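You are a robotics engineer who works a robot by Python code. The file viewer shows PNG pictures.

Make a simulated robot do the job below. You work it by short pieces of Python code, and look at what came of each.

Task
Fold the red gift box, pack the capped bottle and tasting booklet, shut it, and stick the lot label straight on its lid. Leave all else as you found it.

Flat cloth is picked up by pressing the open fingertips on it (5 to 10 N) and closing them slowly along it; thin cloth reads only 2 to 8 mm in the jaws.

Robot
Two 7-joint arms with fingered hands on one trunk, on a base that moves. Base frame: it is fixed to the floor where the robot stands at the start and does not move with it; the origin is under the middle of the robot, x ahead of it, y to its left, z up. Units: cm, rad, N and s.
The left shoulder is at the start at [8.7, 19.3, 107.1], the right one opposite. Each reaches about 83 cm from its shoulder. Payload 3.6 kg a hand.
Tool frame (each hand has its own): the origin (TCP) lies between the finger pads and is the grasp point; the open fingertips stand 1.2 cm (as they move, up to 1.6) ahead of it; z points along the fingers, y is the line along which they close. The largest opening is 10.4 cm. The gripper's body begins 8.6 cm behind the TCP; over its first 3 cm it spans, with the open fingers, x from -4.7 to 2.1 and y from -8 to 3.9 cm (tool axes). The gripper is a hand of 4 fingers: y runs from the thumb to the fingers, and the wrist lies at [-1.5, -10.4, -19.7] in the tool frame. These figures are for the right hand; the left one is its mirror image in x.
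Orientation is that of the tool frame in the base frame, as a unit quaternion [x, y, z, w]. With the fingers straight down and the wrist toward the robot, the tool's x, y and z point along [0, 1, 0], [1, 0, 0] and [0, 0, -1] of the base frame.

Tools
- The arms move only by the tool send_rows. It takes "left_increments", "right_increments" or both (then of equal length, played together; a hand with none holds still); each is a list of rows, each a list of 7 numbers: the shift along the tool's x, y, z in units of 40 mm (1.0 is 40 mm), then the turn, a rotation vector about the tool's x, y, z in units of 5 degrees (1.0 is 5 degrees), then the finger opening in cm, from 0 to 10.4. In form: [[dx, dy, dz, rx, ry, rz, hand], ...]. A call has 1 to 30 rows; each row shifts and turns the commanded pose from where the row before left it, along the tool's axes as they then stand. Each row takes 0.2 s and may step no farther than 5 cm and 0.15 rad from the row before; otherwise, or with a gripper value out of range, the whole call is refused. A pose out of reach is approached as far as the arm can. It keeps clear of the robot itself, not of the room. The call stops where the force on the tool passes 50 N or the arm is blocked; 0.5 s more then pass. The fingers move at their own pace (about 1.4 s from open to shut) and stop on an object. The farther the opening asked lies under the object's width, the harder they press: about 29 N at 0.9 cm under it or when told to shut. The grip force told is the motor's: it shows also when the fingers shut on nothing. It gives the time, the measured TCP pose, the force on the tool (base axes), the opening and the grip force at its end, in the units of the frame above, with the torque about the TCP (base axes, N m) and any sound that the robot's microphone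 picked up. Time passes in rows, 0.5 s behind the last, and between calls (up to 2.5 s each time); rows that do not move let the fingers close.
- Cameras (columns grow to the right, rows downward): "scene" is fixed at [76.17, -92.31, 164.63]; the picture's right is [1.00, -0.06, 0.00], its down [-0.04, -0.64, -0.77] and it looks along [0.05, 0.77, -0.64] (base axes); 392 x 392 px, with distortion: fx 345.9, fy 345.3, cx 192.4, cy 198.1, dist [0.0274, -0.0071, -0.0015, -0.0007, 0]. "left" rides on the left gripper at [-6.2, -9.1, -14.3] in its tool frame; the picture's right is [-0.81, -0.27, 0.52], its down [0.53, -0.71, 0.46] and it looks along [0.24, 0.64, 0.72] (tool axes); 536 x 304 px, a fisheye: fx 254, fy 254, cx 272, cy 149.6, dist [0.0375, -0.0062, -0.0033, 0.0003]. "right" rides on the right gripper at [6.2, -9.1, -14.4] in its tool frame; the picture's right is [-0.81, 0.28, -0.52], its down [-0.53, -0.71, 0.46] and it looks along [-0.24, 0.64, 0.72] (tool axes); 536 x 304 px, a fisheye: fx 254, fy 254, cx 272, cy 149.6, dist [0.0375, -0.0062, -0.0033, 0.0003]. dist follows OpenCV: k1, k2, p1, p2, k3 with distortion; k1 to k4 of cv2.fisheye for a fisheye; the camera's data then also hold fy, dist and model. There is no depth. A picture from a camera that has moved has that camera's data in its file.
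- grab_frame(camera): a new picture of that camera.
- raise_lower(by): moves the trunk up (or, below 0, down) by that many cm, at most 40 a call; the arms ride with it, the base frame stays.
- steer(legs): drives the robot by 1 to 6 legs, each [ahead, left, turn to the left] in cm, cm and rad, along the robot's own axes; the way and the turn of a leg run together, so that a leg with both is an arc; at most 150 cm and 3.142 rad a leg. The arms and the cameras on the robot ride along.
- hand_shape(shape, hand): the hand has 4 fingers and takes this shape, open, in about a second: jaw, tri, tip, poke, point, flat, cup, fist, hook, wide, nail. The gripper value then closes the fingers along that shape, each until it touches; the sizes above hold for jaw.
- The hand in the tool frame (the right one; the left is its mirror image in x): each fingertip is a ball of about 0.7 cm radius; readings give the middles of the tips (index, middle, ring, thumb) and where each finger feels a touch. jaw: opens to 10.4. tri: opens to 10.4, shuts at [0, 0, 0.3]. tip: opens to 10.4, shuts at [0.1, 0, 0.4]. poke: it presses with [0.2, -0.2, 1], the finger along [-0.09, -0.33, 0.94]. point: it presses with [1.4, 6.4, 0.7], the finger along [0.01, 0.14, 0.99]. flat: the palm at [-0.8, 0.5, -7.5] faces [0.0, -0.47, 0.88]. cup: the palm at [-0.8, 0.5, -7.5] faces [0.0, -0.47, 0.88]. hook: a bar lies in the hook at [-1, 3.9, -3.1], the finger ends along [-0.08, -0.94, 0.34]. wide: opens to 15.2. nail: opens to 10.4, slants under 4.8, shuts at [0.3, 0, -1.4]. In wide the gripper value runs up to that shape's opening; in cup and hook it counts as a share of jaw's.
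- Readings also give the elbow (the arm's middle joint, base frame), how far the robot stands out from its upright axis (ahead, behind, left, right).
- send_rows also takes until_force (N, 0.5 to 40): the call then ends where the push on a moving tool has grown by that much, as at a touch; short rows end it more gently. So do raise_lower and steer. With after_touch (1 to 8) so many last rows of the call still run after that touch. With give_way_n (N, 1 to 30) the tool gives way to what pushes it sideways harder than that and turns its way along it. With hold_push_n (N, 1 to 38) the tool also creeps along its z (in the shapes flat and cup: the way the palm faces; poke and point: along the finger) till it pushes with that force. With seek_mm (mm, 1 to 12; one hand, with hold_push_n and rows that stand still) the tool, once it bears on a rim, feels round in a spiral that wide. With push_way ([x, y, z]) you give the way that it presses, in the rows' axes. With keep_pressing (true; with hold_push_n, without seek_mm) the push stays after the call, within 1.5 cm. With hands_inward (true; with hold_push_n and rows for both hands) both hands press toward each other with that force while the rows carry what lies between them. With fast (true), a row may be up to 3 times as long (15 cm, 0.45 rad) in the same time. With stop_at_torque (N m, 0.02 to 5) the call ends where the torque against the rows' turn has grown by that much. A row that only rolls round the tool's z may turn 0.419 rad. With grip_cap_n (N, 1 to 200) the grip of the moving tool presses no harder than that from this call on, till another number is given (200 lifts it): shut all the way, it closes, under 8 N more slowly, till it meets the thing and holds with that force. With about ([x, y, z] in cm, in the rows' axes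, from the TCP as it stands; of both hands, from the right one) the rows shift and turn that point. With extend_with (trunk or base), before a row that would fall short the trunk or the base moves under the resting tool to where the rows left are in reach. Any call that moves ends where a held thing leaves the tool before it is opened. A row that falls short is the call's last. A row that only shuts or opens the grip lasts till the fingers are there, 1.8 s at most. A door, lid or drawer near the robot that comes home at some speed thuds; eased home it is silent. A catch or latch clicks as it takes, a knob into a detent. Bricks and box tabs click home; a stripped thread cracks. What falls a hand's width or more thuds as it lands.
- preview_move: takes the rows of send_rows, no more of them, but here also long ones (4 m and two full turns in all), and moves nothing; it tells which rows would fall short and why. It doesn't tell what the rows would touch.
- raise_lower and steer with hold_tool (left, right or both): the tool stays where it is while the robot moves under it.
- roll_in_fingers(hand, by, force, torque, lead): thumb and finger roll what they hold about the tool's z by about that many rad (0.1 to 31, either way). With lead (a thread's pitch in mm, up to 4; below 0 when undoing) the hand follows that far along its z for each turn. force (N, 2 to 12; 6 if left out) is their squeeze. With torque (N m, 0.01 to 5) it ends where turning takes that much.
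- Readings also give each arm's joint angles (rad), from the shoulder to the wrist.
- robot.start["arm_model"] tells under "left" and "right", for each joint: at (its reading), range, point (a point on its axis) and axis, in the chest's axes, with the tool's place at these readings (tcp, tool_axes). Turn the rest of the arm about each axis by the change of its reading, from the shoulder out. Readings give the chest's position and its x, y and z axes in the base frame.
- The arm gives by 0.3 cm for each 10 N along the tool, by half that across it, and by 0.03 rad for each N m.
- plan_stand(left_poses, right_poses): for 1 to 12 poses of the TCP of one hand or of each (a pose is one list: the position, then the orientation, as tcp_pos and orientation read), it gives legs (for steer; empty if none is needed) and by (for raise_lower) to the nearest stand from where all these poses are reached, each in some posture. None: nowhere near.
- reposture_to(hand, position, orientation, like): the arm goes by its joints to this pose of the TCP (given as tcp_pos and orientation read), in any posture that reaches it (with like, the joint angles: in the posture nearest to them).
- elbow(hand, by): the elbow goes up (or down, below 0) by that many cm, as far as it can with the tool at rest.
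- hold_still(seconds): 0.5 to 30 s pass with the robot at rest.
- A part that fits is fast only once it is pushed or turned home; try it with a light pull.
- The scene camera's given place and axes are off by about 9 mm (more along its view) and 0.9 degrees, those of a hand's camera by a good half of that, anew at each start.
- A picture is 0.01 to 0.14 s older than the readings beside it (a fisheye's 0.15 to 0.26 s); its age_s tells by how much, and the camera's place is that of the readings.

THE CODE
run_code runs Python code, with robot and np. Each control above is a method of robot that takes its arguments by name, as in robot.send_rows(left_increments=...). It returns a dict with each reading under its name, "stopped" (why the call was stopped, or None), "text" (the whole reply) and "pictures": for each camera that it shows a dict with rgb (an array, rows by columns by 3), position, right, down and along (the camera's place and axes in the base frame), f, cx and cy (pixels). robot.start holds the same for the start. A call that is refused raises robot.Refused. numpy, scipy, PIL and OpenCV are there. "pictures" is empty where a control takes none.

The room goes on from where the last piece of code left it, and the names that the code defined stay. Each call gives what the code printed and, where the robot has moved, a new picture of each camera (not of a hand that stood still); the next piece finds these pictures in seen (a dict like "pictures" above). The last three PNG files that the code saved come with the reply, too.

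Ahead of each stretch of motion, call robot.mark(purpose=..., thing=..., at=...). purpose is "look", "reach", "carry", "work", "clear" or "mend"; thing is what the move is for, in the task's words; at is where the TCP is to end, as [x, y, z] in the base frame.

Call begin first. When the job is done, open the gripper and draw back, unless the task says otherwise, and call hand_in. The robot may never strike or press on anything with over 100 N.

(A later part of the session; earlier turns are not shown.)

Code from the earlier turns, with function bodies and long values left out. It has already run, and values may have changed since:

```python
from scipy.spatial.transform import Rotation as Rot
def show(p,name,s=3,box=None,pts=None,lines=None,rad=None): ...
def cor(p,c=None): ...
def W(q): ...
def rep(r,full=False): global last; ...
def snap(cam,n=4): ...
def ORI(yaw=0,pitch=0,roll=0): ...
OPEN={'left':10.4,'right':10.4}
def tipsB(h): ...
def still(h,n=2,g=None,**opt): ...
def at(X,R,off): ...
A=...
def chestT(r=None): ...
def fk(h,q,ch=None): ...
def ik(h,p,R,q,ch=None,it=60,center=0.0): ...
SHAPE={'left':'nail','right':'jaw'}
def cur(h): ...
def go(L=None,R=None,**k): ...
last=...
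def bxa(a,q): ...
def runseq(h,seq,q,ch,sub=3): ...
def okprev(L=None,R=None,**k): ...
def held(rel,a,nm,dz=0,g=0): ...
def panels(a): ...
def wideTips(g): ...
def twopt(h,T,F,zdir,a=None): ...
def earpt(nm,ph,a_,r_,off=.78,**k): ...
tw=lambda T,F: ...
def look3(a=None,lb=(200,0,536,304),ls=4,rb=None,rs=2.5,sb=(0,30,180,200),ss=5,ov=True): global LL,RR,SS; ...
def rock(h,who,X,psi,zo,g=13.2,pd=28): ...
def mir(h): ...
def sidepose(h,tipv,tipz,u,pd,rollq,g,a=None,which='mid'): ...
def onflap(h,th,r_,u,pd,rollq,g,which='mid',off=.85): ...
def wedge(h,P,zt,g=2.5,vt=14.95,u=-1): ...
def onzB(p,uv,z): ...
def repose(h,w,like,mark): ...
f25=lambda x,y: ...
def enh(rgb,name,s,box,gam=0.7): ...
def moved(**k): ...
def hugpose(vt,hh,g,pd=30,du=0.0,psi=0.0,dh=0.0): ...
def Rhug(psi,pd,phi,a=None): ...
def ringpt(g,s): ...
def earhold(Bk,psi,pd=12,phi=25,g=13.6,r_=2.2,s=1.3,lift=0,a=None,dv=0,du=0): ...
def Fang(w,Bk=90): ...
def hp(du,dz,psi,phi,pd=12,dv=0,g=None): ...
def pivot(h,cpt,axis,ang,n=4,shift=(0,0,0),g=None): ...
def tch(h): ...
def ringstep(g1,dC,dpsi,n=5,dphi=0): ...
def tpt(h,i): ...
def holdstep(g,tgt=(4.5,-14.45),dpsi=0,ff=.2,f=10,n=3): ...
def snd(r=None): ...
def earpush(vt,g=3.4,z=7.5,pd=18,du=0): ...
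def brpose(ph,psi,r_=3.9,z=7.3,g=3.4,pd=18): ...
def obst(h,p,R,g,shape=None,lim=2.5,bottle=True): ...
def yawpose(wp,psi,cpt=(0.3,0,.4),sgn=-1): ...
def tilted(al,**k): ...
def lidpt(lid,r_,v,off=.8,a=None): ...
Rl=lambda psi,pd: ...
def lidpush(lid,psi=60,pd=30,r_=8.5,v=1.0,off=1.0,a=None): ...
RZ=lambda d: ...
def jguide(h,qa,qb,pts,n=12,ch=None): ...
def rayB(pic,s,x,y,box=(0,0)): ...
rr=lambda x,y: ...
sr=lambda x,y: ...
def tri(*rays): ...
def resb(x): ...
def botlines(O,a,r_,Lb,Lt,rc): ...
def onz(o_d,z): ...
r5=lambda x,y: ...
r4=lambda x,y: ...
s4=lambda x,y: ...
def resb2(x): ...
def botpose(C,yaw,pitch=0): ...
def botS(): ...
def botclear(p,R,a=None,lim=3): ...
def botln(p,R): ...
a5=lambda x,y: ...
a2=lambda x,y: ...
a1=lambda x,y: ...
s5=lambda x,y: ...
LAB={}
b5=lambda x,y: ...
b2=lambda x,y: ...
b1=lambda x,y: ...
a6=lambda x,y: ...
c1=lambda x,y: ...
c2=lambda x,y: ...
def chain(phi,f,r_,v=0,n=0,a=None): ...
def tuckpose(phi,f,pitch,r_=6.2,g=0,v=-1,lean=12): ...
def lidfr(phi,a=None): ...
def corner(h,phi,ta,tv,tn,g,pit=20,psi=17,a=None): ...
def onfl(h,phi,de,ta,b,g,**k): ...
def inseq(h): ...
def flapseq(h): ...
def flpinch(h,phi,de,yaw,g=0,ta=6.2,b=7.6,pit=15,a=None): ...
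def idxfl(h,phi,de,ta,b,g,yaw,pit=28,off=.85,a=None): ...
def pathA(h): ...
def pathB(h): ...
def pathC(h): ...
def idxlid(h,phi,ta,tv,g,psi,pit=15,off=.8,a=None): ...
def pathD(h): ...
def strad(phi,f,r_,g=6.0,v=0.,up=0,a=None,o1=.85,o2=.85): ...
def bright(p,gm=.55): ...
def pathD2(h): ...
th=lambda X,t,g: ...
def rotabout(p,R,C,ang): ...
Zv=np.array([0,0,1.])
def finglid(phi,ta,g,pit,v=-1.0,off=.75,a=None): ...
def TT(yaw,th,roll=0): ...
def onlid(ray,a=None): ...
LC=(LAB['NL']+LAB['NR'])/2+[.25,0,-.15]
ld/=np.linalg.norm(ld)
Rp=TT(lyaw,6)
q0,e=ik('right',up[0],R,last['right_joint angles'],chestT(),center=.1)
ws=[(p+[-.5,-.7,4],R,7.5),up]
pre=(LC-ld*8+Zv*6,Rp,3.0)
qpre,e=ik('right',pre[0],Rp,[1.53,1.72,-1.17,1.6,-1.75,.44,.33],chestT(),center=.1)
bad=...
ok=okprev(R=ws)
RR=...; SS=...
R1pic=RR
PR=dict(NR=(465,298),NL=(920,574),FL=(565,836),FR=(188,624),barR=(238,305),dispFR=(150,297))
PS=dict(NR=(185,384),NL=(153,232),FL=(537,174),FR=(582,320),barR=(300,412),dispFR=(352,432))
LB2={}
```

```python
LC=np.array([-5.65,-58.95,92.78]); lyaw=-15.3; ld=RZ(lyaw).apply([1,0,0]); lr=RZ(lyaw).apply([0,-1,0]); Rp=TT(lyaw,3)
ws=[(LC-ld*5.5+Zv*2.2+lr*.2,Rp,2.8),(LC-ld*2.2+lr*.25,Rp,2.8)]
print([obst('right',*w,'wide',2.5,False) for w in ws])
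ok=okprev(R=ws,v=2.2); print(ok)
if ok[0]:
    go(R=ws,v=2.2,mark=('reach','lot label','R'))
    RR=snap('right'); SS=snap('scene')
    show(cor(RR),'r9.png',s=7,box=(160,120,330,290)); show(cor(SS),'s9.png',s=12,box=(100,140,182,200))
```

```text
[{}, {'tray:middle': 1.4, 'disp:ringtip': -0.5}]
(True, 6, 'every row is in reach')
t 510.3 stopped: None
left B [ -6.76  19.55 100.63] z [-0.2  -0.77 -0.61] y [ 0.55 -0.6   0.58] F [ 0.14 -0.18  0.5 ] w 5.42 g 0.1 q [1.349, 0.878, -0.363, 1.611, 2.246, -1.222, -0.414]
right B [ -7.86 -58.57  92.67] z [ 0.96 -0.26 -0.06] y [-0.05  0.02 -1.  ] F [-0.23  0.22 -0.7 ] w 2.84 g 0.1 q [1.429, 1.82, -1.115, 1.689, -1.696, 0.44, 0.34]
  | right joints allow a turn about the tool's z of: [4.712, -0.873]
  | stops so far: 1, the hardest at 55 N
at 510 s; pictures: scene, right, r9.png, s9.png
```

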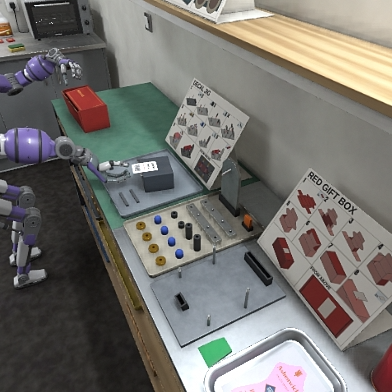

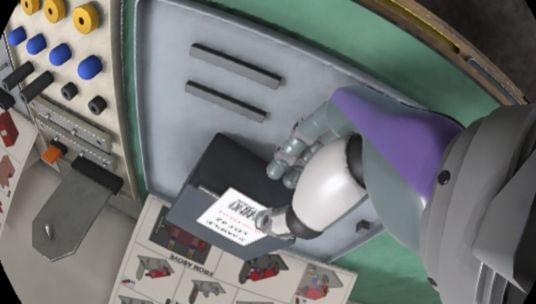

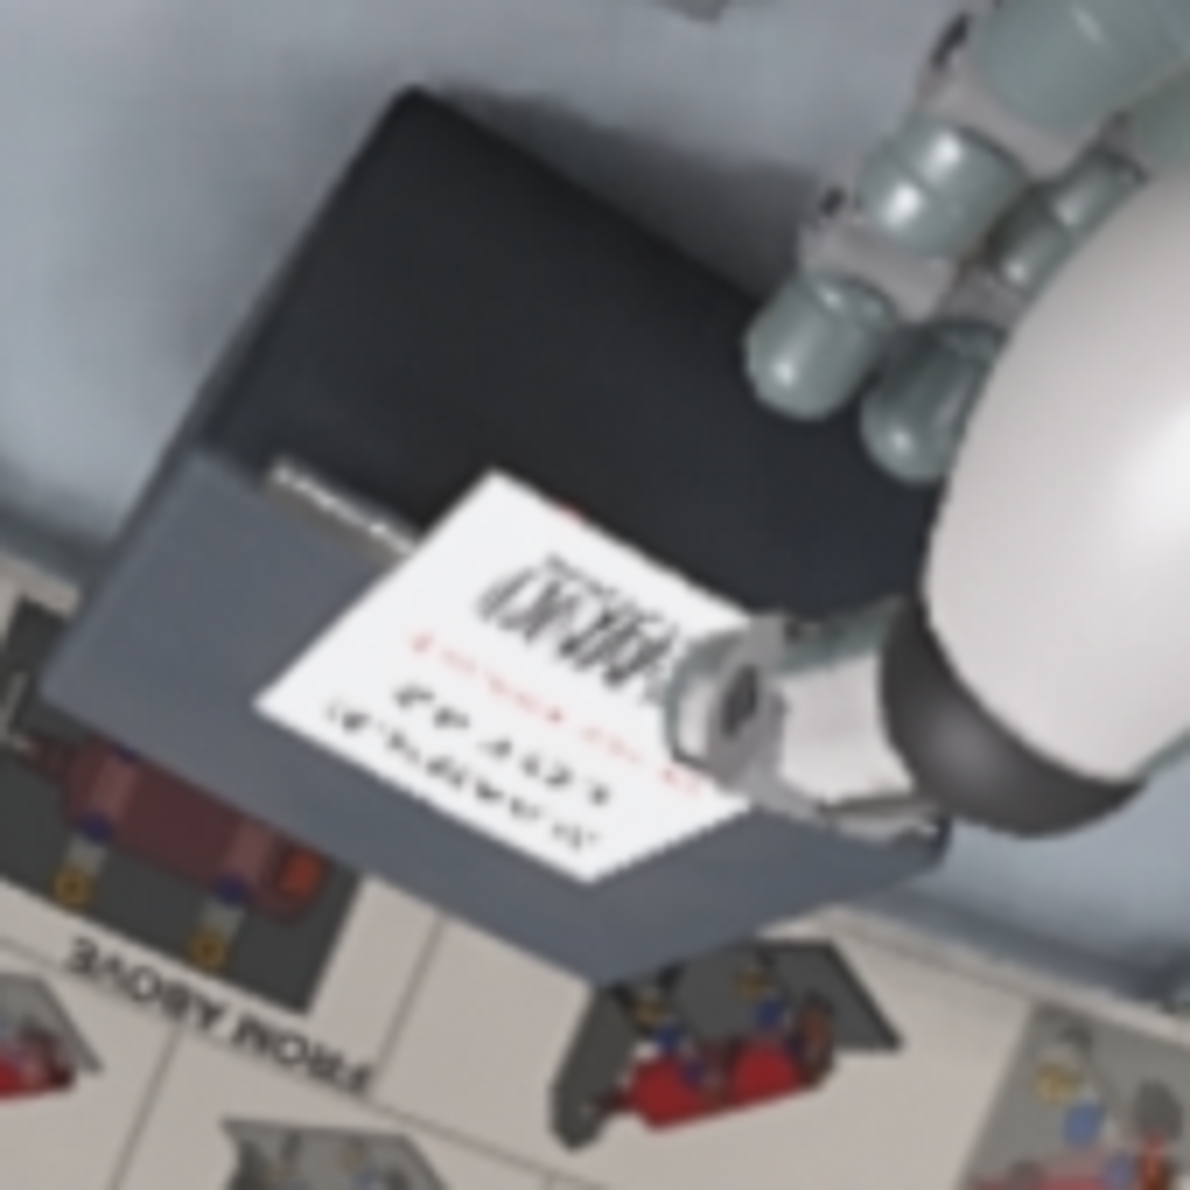

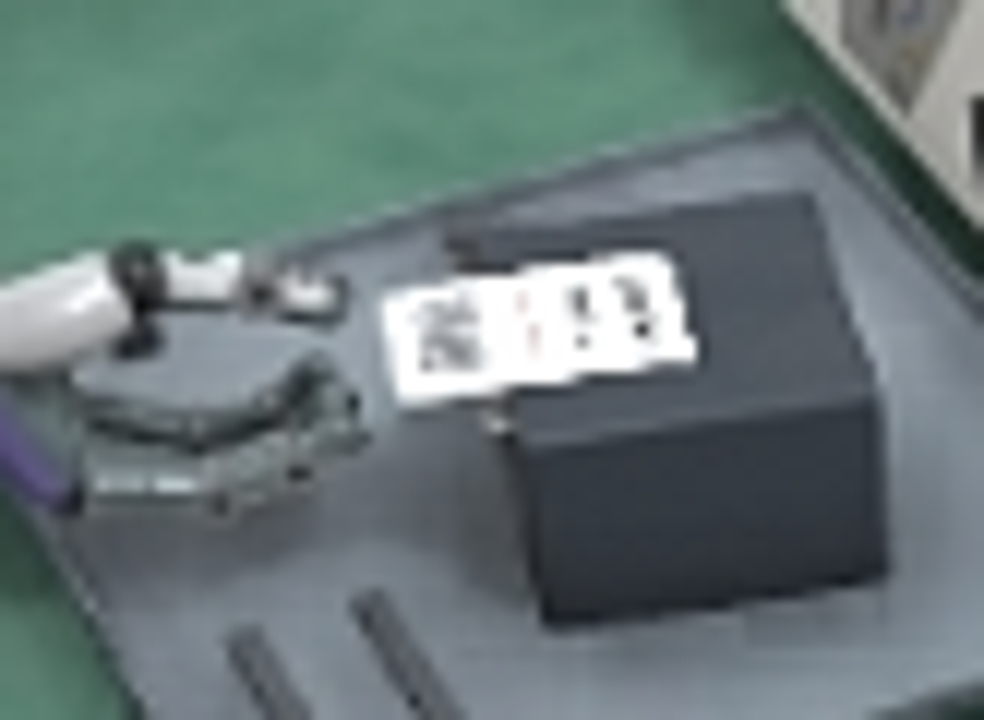

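```python
P2=dict(NR=(494,467),FL=(588,886),FR=(251,708),barR=(277,462),dispFR=(197,445))
for k in P2:
    a_=rayB(R1pic,10,*PR[k],(180,140)); c_=rayB(RR,7,*P2[k],(160,120)); b_=rayB(SS,16,*PS[k],(122,150))
    t=tri(a_,c_); t3=tri(b_,c_); print(k,t[0].round(2),t[1],t3[0].round(2),t3[1],onz(c_,92.8).round(2))
c_=rayB(RR,7,570,515,(160,120)); 
n_=ld; P0=np.array([-4.1,-65.6,92.7]); t=((P0-c_[0])@n_)/(c_[1]@n_); print('red',(c_[0]+t*c_[1]).round(1)); print(tipsB('right').round(2))
```

```text
NR [ -6.34 -61.94  92.75] [0.03, 0.03] [ -6.65 -62.    92.85] [0.1, 0.1] [ -6.4  -61.97  92.8 ]
FL [  3.72 -58.43  93.29] [0.01, 0.01] [  3.56 -58.52  93.23] [0.13, 0.13] [  5.04 -58.32  92.8 ]
FR [  2.12 -64.34  93.25] [0.02, 0.02] [  2.   -64.41  93.16] [0.15, 0.15] [  3.26 -64.5   92.8 ]
barR [ -5.03 -64.42  93.07] [0.03, 0.03] [ -4.93 -64.5   92.96] [0.05, 0.05] [ -4.54 -64.54  92.8 ]
dispFR [ -4.11 -65.59  92.79] [0.03, 0.03] [ -4.18 -65.62  92.81] [0.02, 0.02] [ -4.12 -65.62  92.8 ]
red [ -2.8 -60.9  90.8]
[[ -7.75 -59.2   90.56]
 [ -7.33 -57.49  90.43]
 [ -7.29 -55.9   90.45]
 [ -7.42 -58.65  94.86]]
at 510 s; pictures: none, as the robot has not moved
```

```python
LC=np.array([-5.6,-59.0,92.9]); Rp=TT(lyaw,0)
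pin=LC+ld*.7+lr*.25
ws=[(pin-ld*1.2,Rp,2.5),(pin,Rp,2.0)]
ok=okprev(R=ws,v=1.2); print(ok)
if ok[0]:
    r=go(R=ws,v=1.2,mark=('reach','lot label','R'),until_force=4)
    if not r['stopped']:
        print(cur('right')[0]-pin)
        still('right',1,0,grip_cap_n=10)
    RR=snap('right'); SS=snap('scene')
    show(cor(RR),'r9.png',s=7,box=(160,120,330,290)); show(cor(SS),'s9.png',s=12,box=(100,140,182,200))
```

```text
(True, 4, 'every row is in reach')
t 512.0 stopped: None
left B [ -6.75  19.55 100.63] z [-0.2  -0.77 -0.61] y [ 0.55 -0.6   0.58] F [ 0.59 -0.16 -0.8 ] w 5.42 g 0.1 q [1.349, 0.878, -0.363, 1.611, 2.246, -1.222, -0.414]
right B [ -4.9  -59.39  92.96] z [ 0.96 -0.26  0.01] y [ 0.01  0.   -1.  ] F [ 0.13  0.05 -0.3 ] w 2.17 g 0.0 q [1.433, 1.73, -1.082, 1.592, -1.733, 0.419, 0.33]
  | right joints allow a turn about the tool's z of: [4.712, -0.698]
  | stops so far: 1, the hardest at 55 N
[0.09 0.03 0.06]
t 513.3 stopped: None
left B [ -6.74  19.54 100.62] z [-0.2  -0.77 -0.61] y [ 0.55 -0.6   0.58] F [ 0.4  -0.08 -0.5 ] w 5.42 g 0.0 q [1.349, 0.878, -0.363, 1.611, 2.246, -1.222, -0.414]
right B [ -4.9  -59.42  92.93] z [ 0.97 -0.26  0.  ] y [ 0.  0. -1.] F [ 1.19 -1.    1.1 ] w 0.0 g 10.0 q [1.433, 1.73, -1.082, 1.592, -1.735, 0.419, 0.33]
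  | left_mean force: [0.03, 0.31, -0.5]
  | right_mean force: [0.17, -0.05, 0.11]
  | right_touch: [[0.59, -0.14, 0.5], [-1.11, -0.13, 0.29], -, [-0.01, -0.16, 0.18]]
  | right joints allow a turn about the tool's z of: [4.712, -0.698]
  | stops so far: 1, the hardest at 55 N
at 513 s; pictures: scene, right, r9.png, s9.png
```

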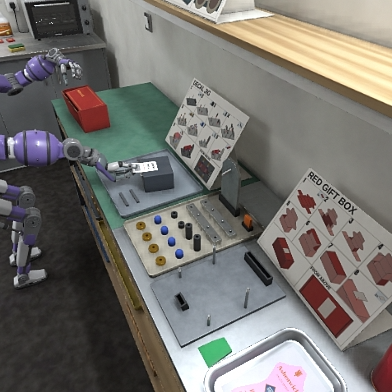

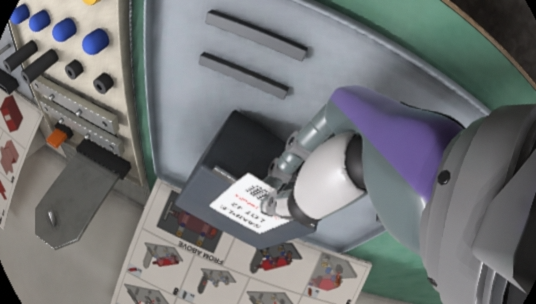

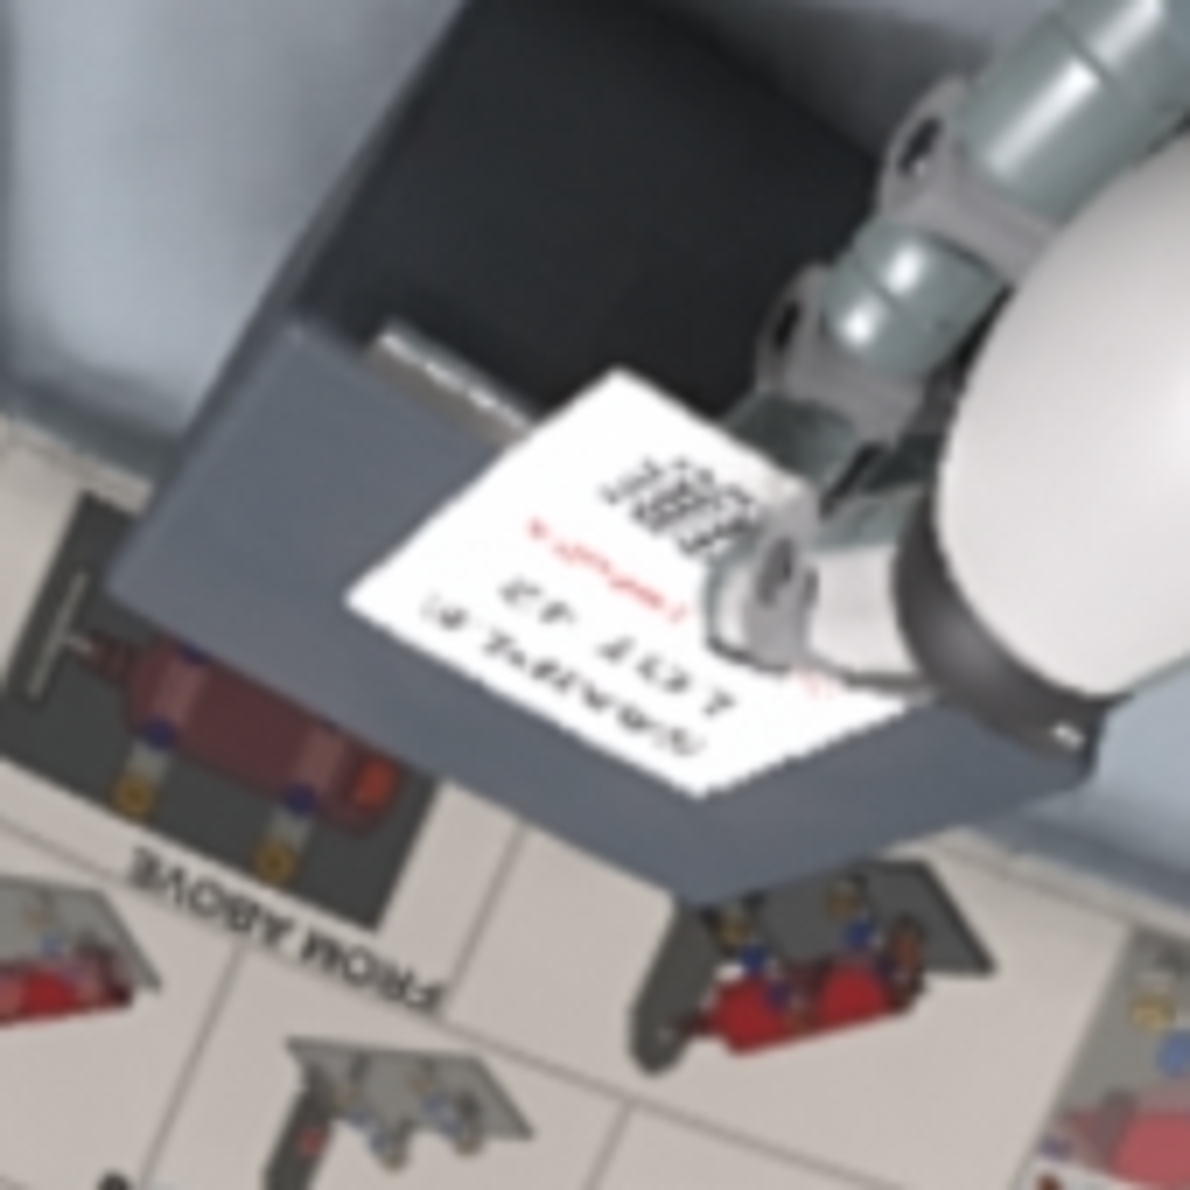

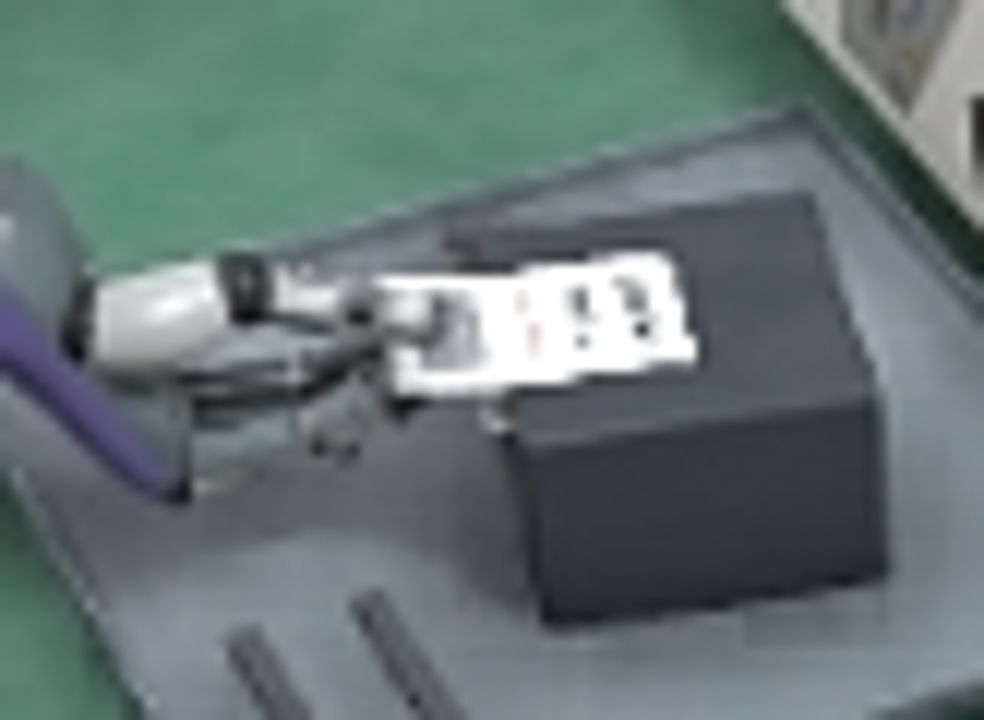

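```python
p,R=cur('right'); C0=p+R.apply([0,0,.35])
def pk(dx,dz,th): Rr=TT(lyaw,th); return (at(C0+ld*dx+Zv*dz,Rr,[0,0,.35]),Rr,0)
ws=[pk(.22,1.5,10)+(3,),pk(.8,3.0,19)+(2,),pk(1.5,4.8,25)+(2,),pk(1.5,7,25)+(2,)]
ok=okprev(R=ws,v=1.2); print(ok)
if ok[0]:
    r=go(R=ws,v=1.2,mark=('work','lot label','R'),until_force=5)
    RR=snap('right'); SS=snap('scene')
    show(cor(RR),'r9.png',s=7,box=(160,120,330,290)); show(cor(SS),'s9.png',s=12,box=(100,130,182,200))
```

```text
(True, 11, 'every row is in reach')
t 516.9 stopped: None
left B [ -6.77  19.54 100.63] z [-0.2  -0.77 -0.61] y [ 0.55 -0.6   0.58] F [ 0.41 -0.3  -0.1 ] w 5.42 g 0.0 q [1.349, 0.878, -0.363, 1.611, 2.246, -1.222, -0.414]
right B [ -3.44 -59.92 100.06] z [ 0.88 -0.24 -0.42] y [-0.4   0.11 -0.91] F [-0.09  0.04  0.6 ] w 0.12 g 10.2 q [1.829, 1.33, -0.717, 1.168, -1.871, 1.522, -0.007]
  | right_touch: [[0.51, -0.13, 0.31], [-1.13, -0.07, 0.26], -, [0.06, -0.02, 0.22]]
  | right joints allow a turn about the tool's z of: [1.92, -1.571]
  | stops so far: 1, the hardest at 55 N
at 517 s; pictures: scene, right, r9.png, s9.png
```

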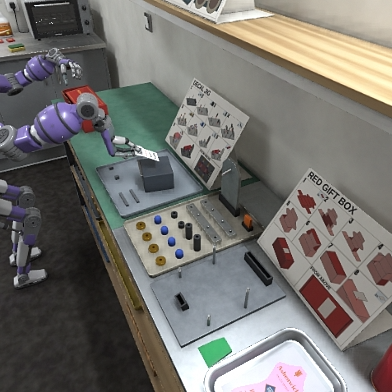

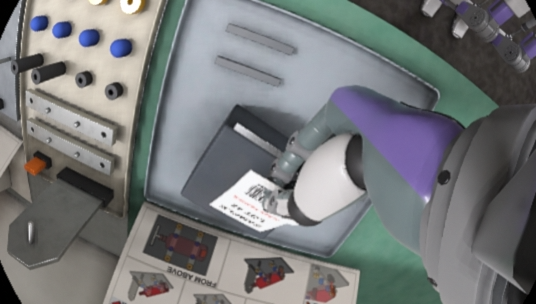

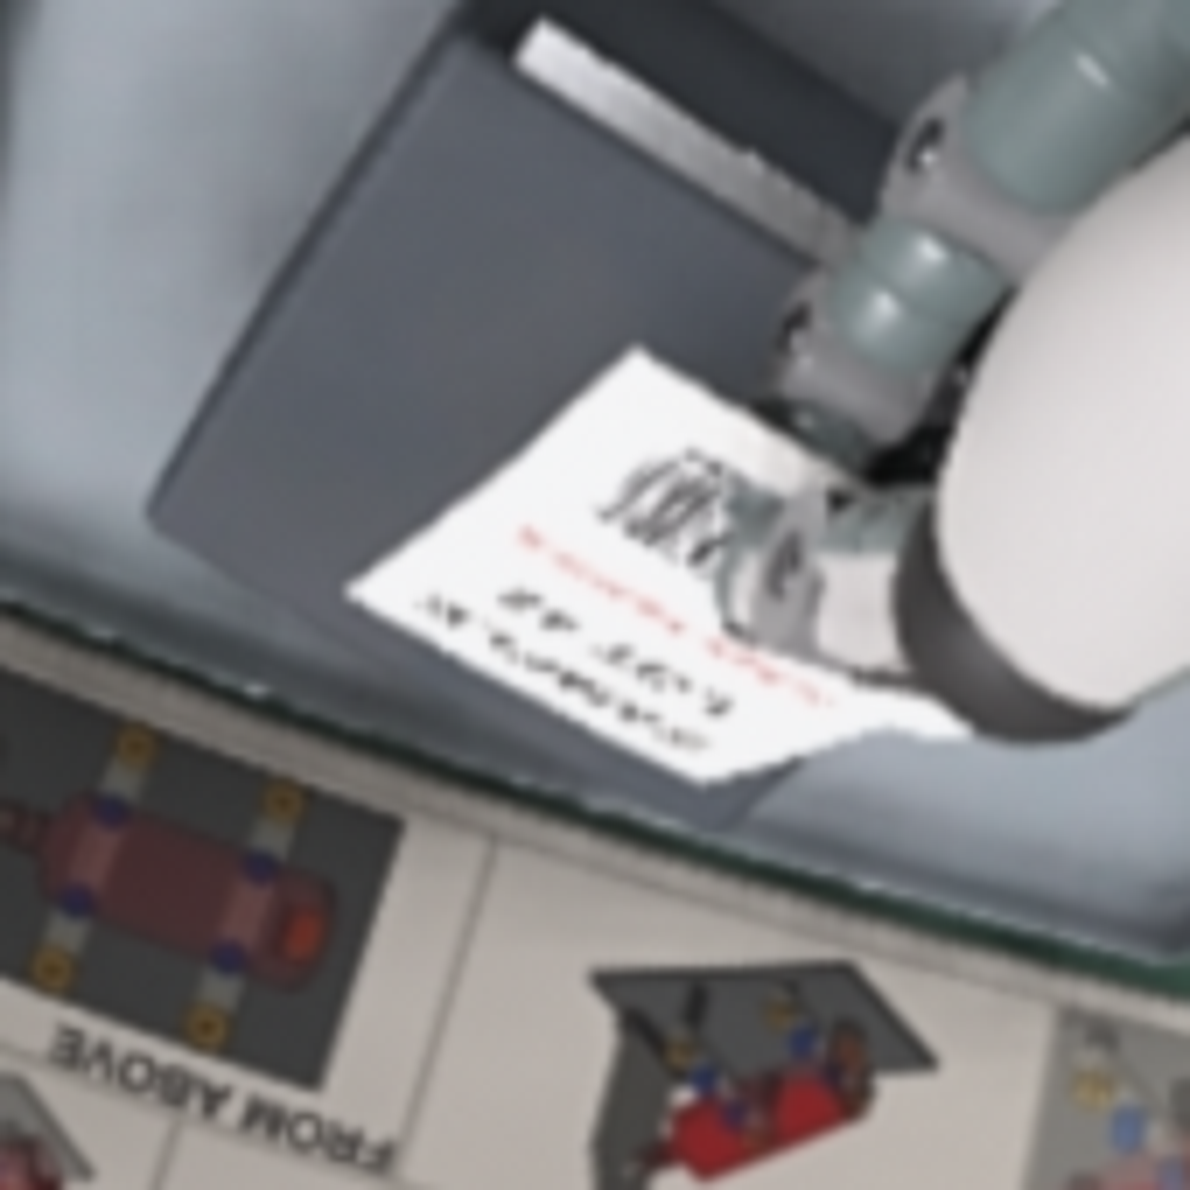

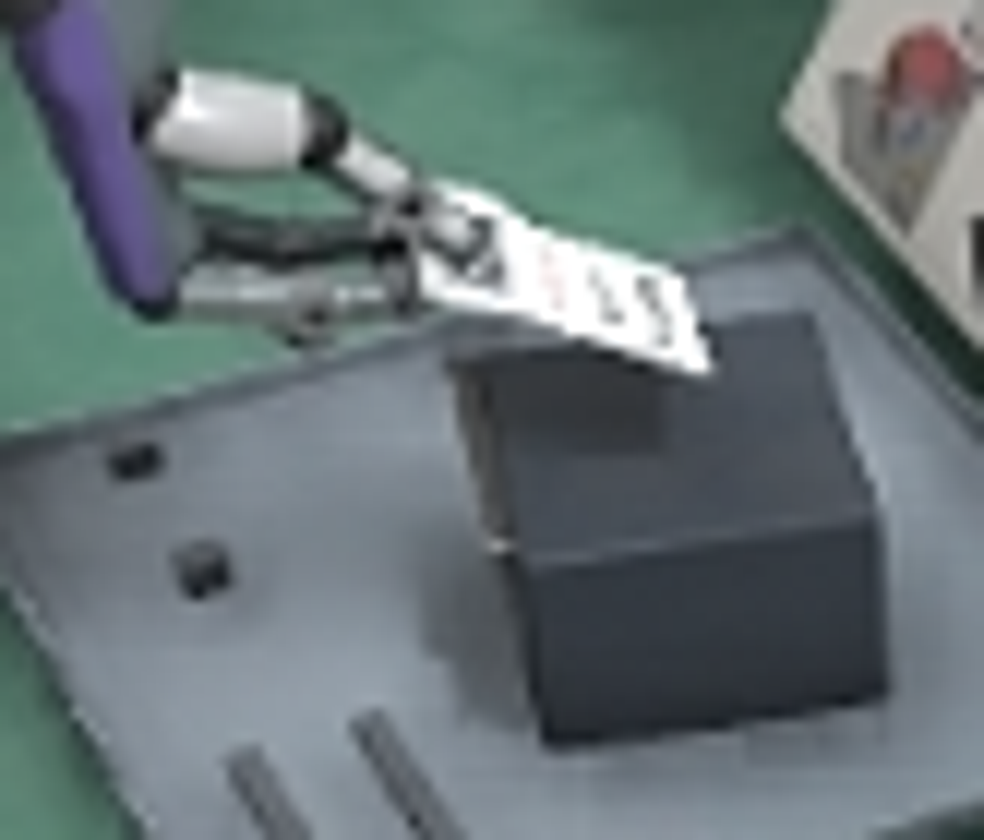

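```python
p,R=cur('right')
P3=dict(NR=(636,344),FL=(706,787),FR=(343,594)); S3=dict(NR=(420,300),FL=(688,268),FR=(713,375))
LT={}
for k in P3:
    t=tri(rayB(RR,7,*P3[k],(160,120)),rayB(SS,12,*S3[k],(100,130))); LT[k]=R.inv().apply(t[0]-p); print(k,LT[k].round(2),t[1])
print(np.linalg.norm(LT['FL']-LT['FR']),np.linalg.norm(LT['NR']-LT['FR']))
def lidtop(u,v,h=0,a=None):
    a=a or A; ph=a['lid']-(90-a['Bk']); H,d,n=lidfr(ph,a); t=(u-H[0])/d[0]; return bxa(a,H+t*d+(.15+h)*n+np.array([0,v,0]))
FM=(LT['FL']+LT['FR'])/2; VL=-2.3
Rh=TT(A['yaw'],25); hov=(at(lidtop(4.6,VL)+Zv*2.2,Rh,FM),Rh,0); print(hov[0])
wsR=[(p+[-2.5,8,3.5],TT(-12,25),0),(np.array([-7,-20,105.5]),TT(-3,25),0),(hov[0]+[0,-5,1.8],Rh,0),hov]
def poke(X,yaw=-85,pit=25): Rr=ORI(A['yaw']+yaw,pit); return (at(X,Rr,[-.2,-.2,1]),Rr,0)
wsL=[poke(lidtop(2.5,10,6)),poke(lidtop(3.7,4,4.5))]
print(okprev(R=wsR,v=4),okprev(L=wsL+[poke(lidtop(3.7,VL,0)),poke(lidtop(-4,VL-2.3,0)),poke(lidtop(4,VL-2.3,0))]))
print(runseq('right',[(p,R)]+[w[:2] for w in wsR],np.array(last['right_joint angles']),chestT()))
print(runseq('left',[cur('left')]+[w[:2] for w in wsL],np.array(last['left_joint angles']),chestT()))
```

```text
NR [ 2.7   0.   -1.14] [0.2, 0.2]
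FL [-3.45  0.08  8.14] [0.05, 0.05]
FR [2.78 0.04 7.9 ] [0.16, 0.16]
6.228743786971223 9.04309168021477
[ -7.3    2.69 102.18]
(True, 18, 'every row is in reach') (True, 16, 'every row is in reach')
(['0.0/0.52', '0.0/0.43', '0.0/0.27', '0.0/0.30', '0.0/0.37'], array([ 2.52,  0.4 , -1.51,  2.01, -1.68,  1.62,  1.58]))
(['0.0/0.69', '0.0/0.51', '0.0/0.56'], array([ 1.8 ,  0.58, -0.67,  1.45,  1.87, -1.38, -0.7 ]))
at 517 s; pictures: scene
```

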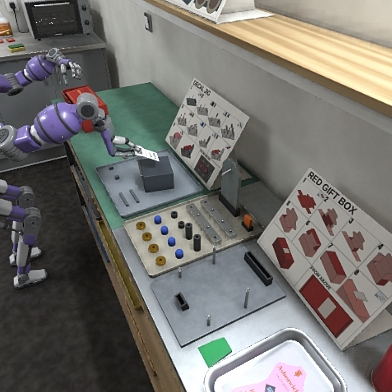

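```python
robot.mark(purpose='reach',thing='lot label',at=[round(float(x),1) for x in W(wsL[-1][0])])
r=rep(robot.hand_shape(shape='poke',hand='left')); SHAPE['left']='poke'; print(last['left_width'],tipsB('left').round(1))
gl=float(min(max(last['left_width'],0),10.4)); OPEN['left']=gl
wsL=[w[:2]+(gl,) for w in wsL]
ok=okprev(L=wsL,R=wsR,v=4); print(ok)
if ok[0]:
    r=go(L=wsL,R=wsR,v=4,mark=('carry','lot label','R'))
    tch('left')
    look3(A,lb=None,ls=2.5,ov=False,sb=(30,50,130,150),ss=8)
```

```text
t 518.5 stopped: None
left B [ -6.76  19.55 100.62] z [-0.2  -0.77 -0.61] y [ 0.55 -0.6   0.58] F [0.22 0.23 0.2 ] w 0.0 g 0.0 q [1.347, 0.878, -0.363, 1.611, 2.246, -1.222, -0.414]
right B [ -3.45 -59.92 100.05] z [ 0.88 -0.24 -0.42] y [-0.4   0.11 -0.91] F [ 0.14 -0.18  0.3 ] w 0.0 g 10.2 q [1.827, 1.332, -0.717, 1.168, -1.871, 1.52, -0.007]
  | right_touch: [[0.59, -0.07, 0.29], [-1.13, -0.12, 0.31], -, [0.05, -0.13, 0.32]]
  | stops so far: 1, the hardest at 55 N
0.0 [[ -6.6  18.7 100.7]
 [ -5.3  23.5 102.7]
 [ -4.1  24.4 102.1]
 [ -6.9  22.3 103.6]]
(True, 18, 'every row is in reach')
t 522.6 stopped: None
left B [ -1.27   9.49 102.07] z [ 0.05 -0.42 -0.9 ] y [ 0.1  -0.9   0.43] F [ 0.31 -0.04 -0.1 ] w 0.0 g 0.0 q [1.794, 0.571, -0.648, 1.449, 1.857, -1.386, -0.696]
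right B [ -7.33   2.79 102.46] z [ 0.91  0.02 -0.42] y [-0.42 -0.   -0.91] F [ 0.33  1.17 -0.5 ] w 0.0 g 10.3 q [2.403, 0.391, -1.384, 2.007, -1.744, 1.731, 1.562]
  | right_touch: [[0.63, -0.16, 0.25], [-1.1, -0.08, 0.29], -, [0.09, -0.03, 0.24]]
  | left joints allow a turn about the tool's z of: [1.047, -4.014]
  | right joints allow a turn about the tool's z of: [1.92, -3.142]
  | stops so far: 1, the hardest at 55 N
[[3.35, 3.82, 16.65], [4.17, 6.54, 21.01], [5.69, 7.28, 21.71], [2.73, 6.01, 20.5]]
at 523 s; pictures: scene, right, left, r9.png, l9.png, s9.png
```

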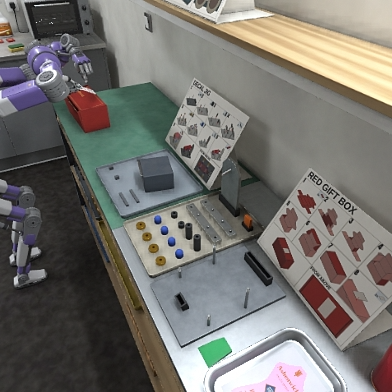

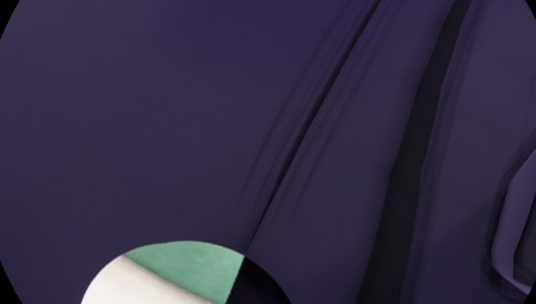

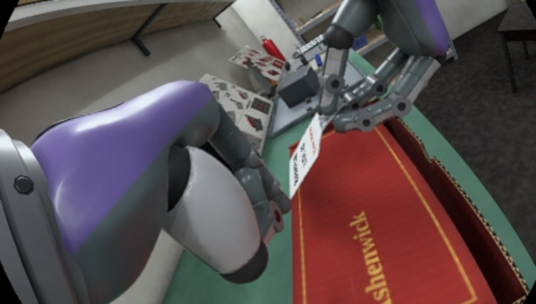

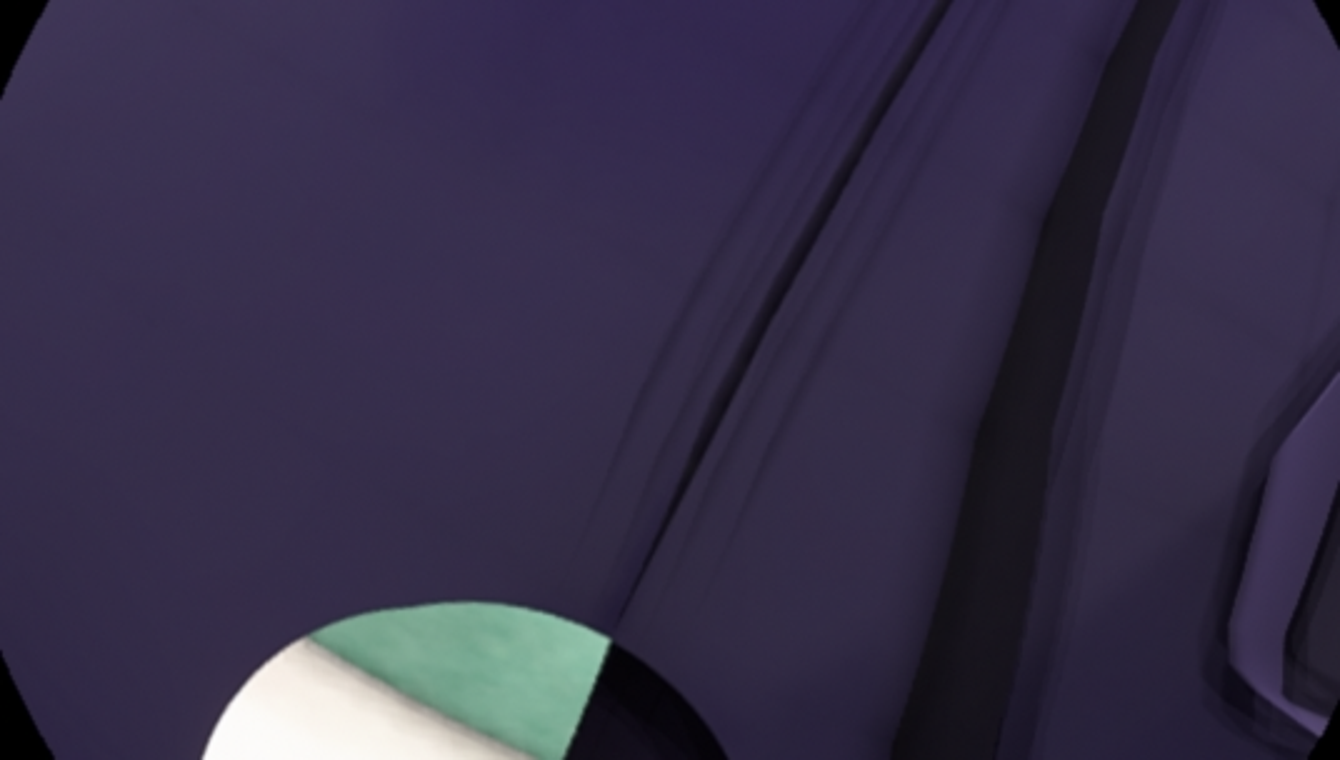

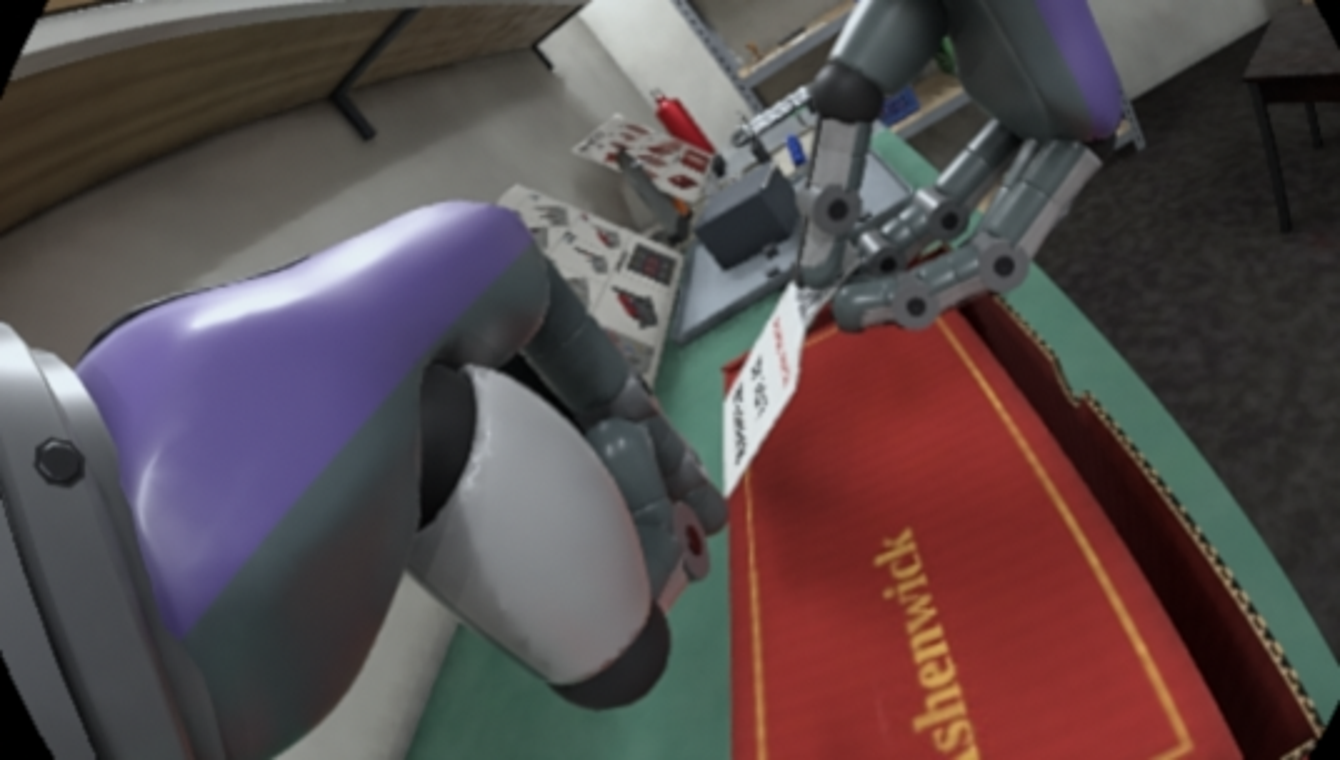

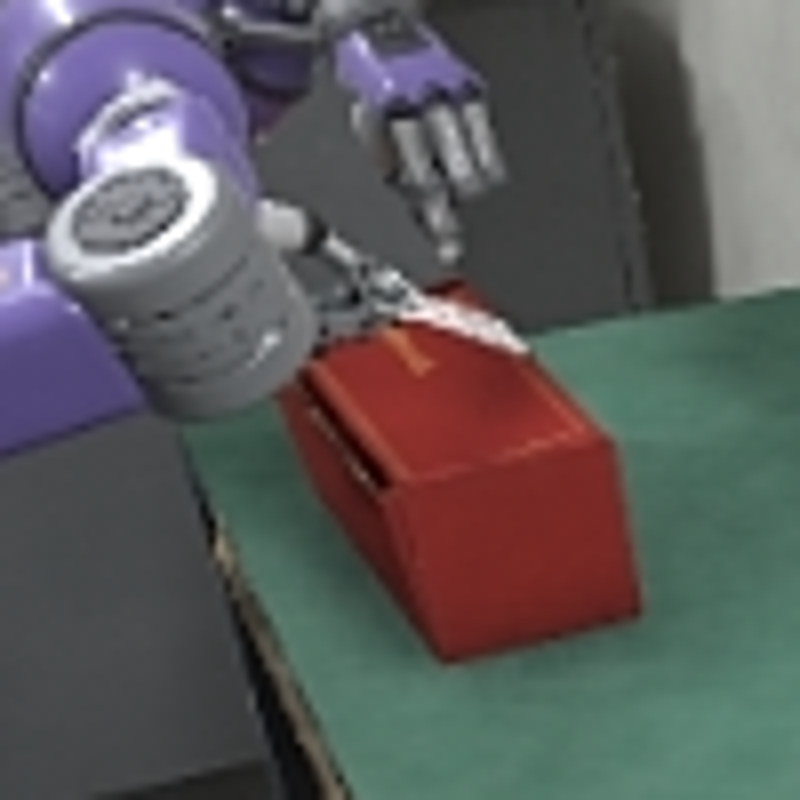

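```python
p,R=cur('right')
LL=snap('left',8); SS=snap('scene',8)
Q=[W(p+R.apply(np.array(x))) for x in([-3.4,0,8.05],[2.75,0,7.95],[2.7,0,-1.1],[-3.45,0,-1.0])]
ln=[(Q[i],Q[(i+1)%4]) for i in range(4)]
G=[W(lidtop(u,v)) for u,v in((5.15,12.3),(5.15,-12.3),(-5.18,-12.3),(-5.18,12.3))]; ln+=[(G[i],G[(i+1)%4]) for i in range(4)]
show(cor(LL),'l9.png',s=6,box=(270,90,500,304),lines=ln); show(cor(LL),'l8.png',s=12,box=(275,95,355,215)); show(cor(SS),'s9.png',s=20,box=(62,78,112,118))
```

```text
at 523 s; pictures: l9.png, l8.png, s9.png
```

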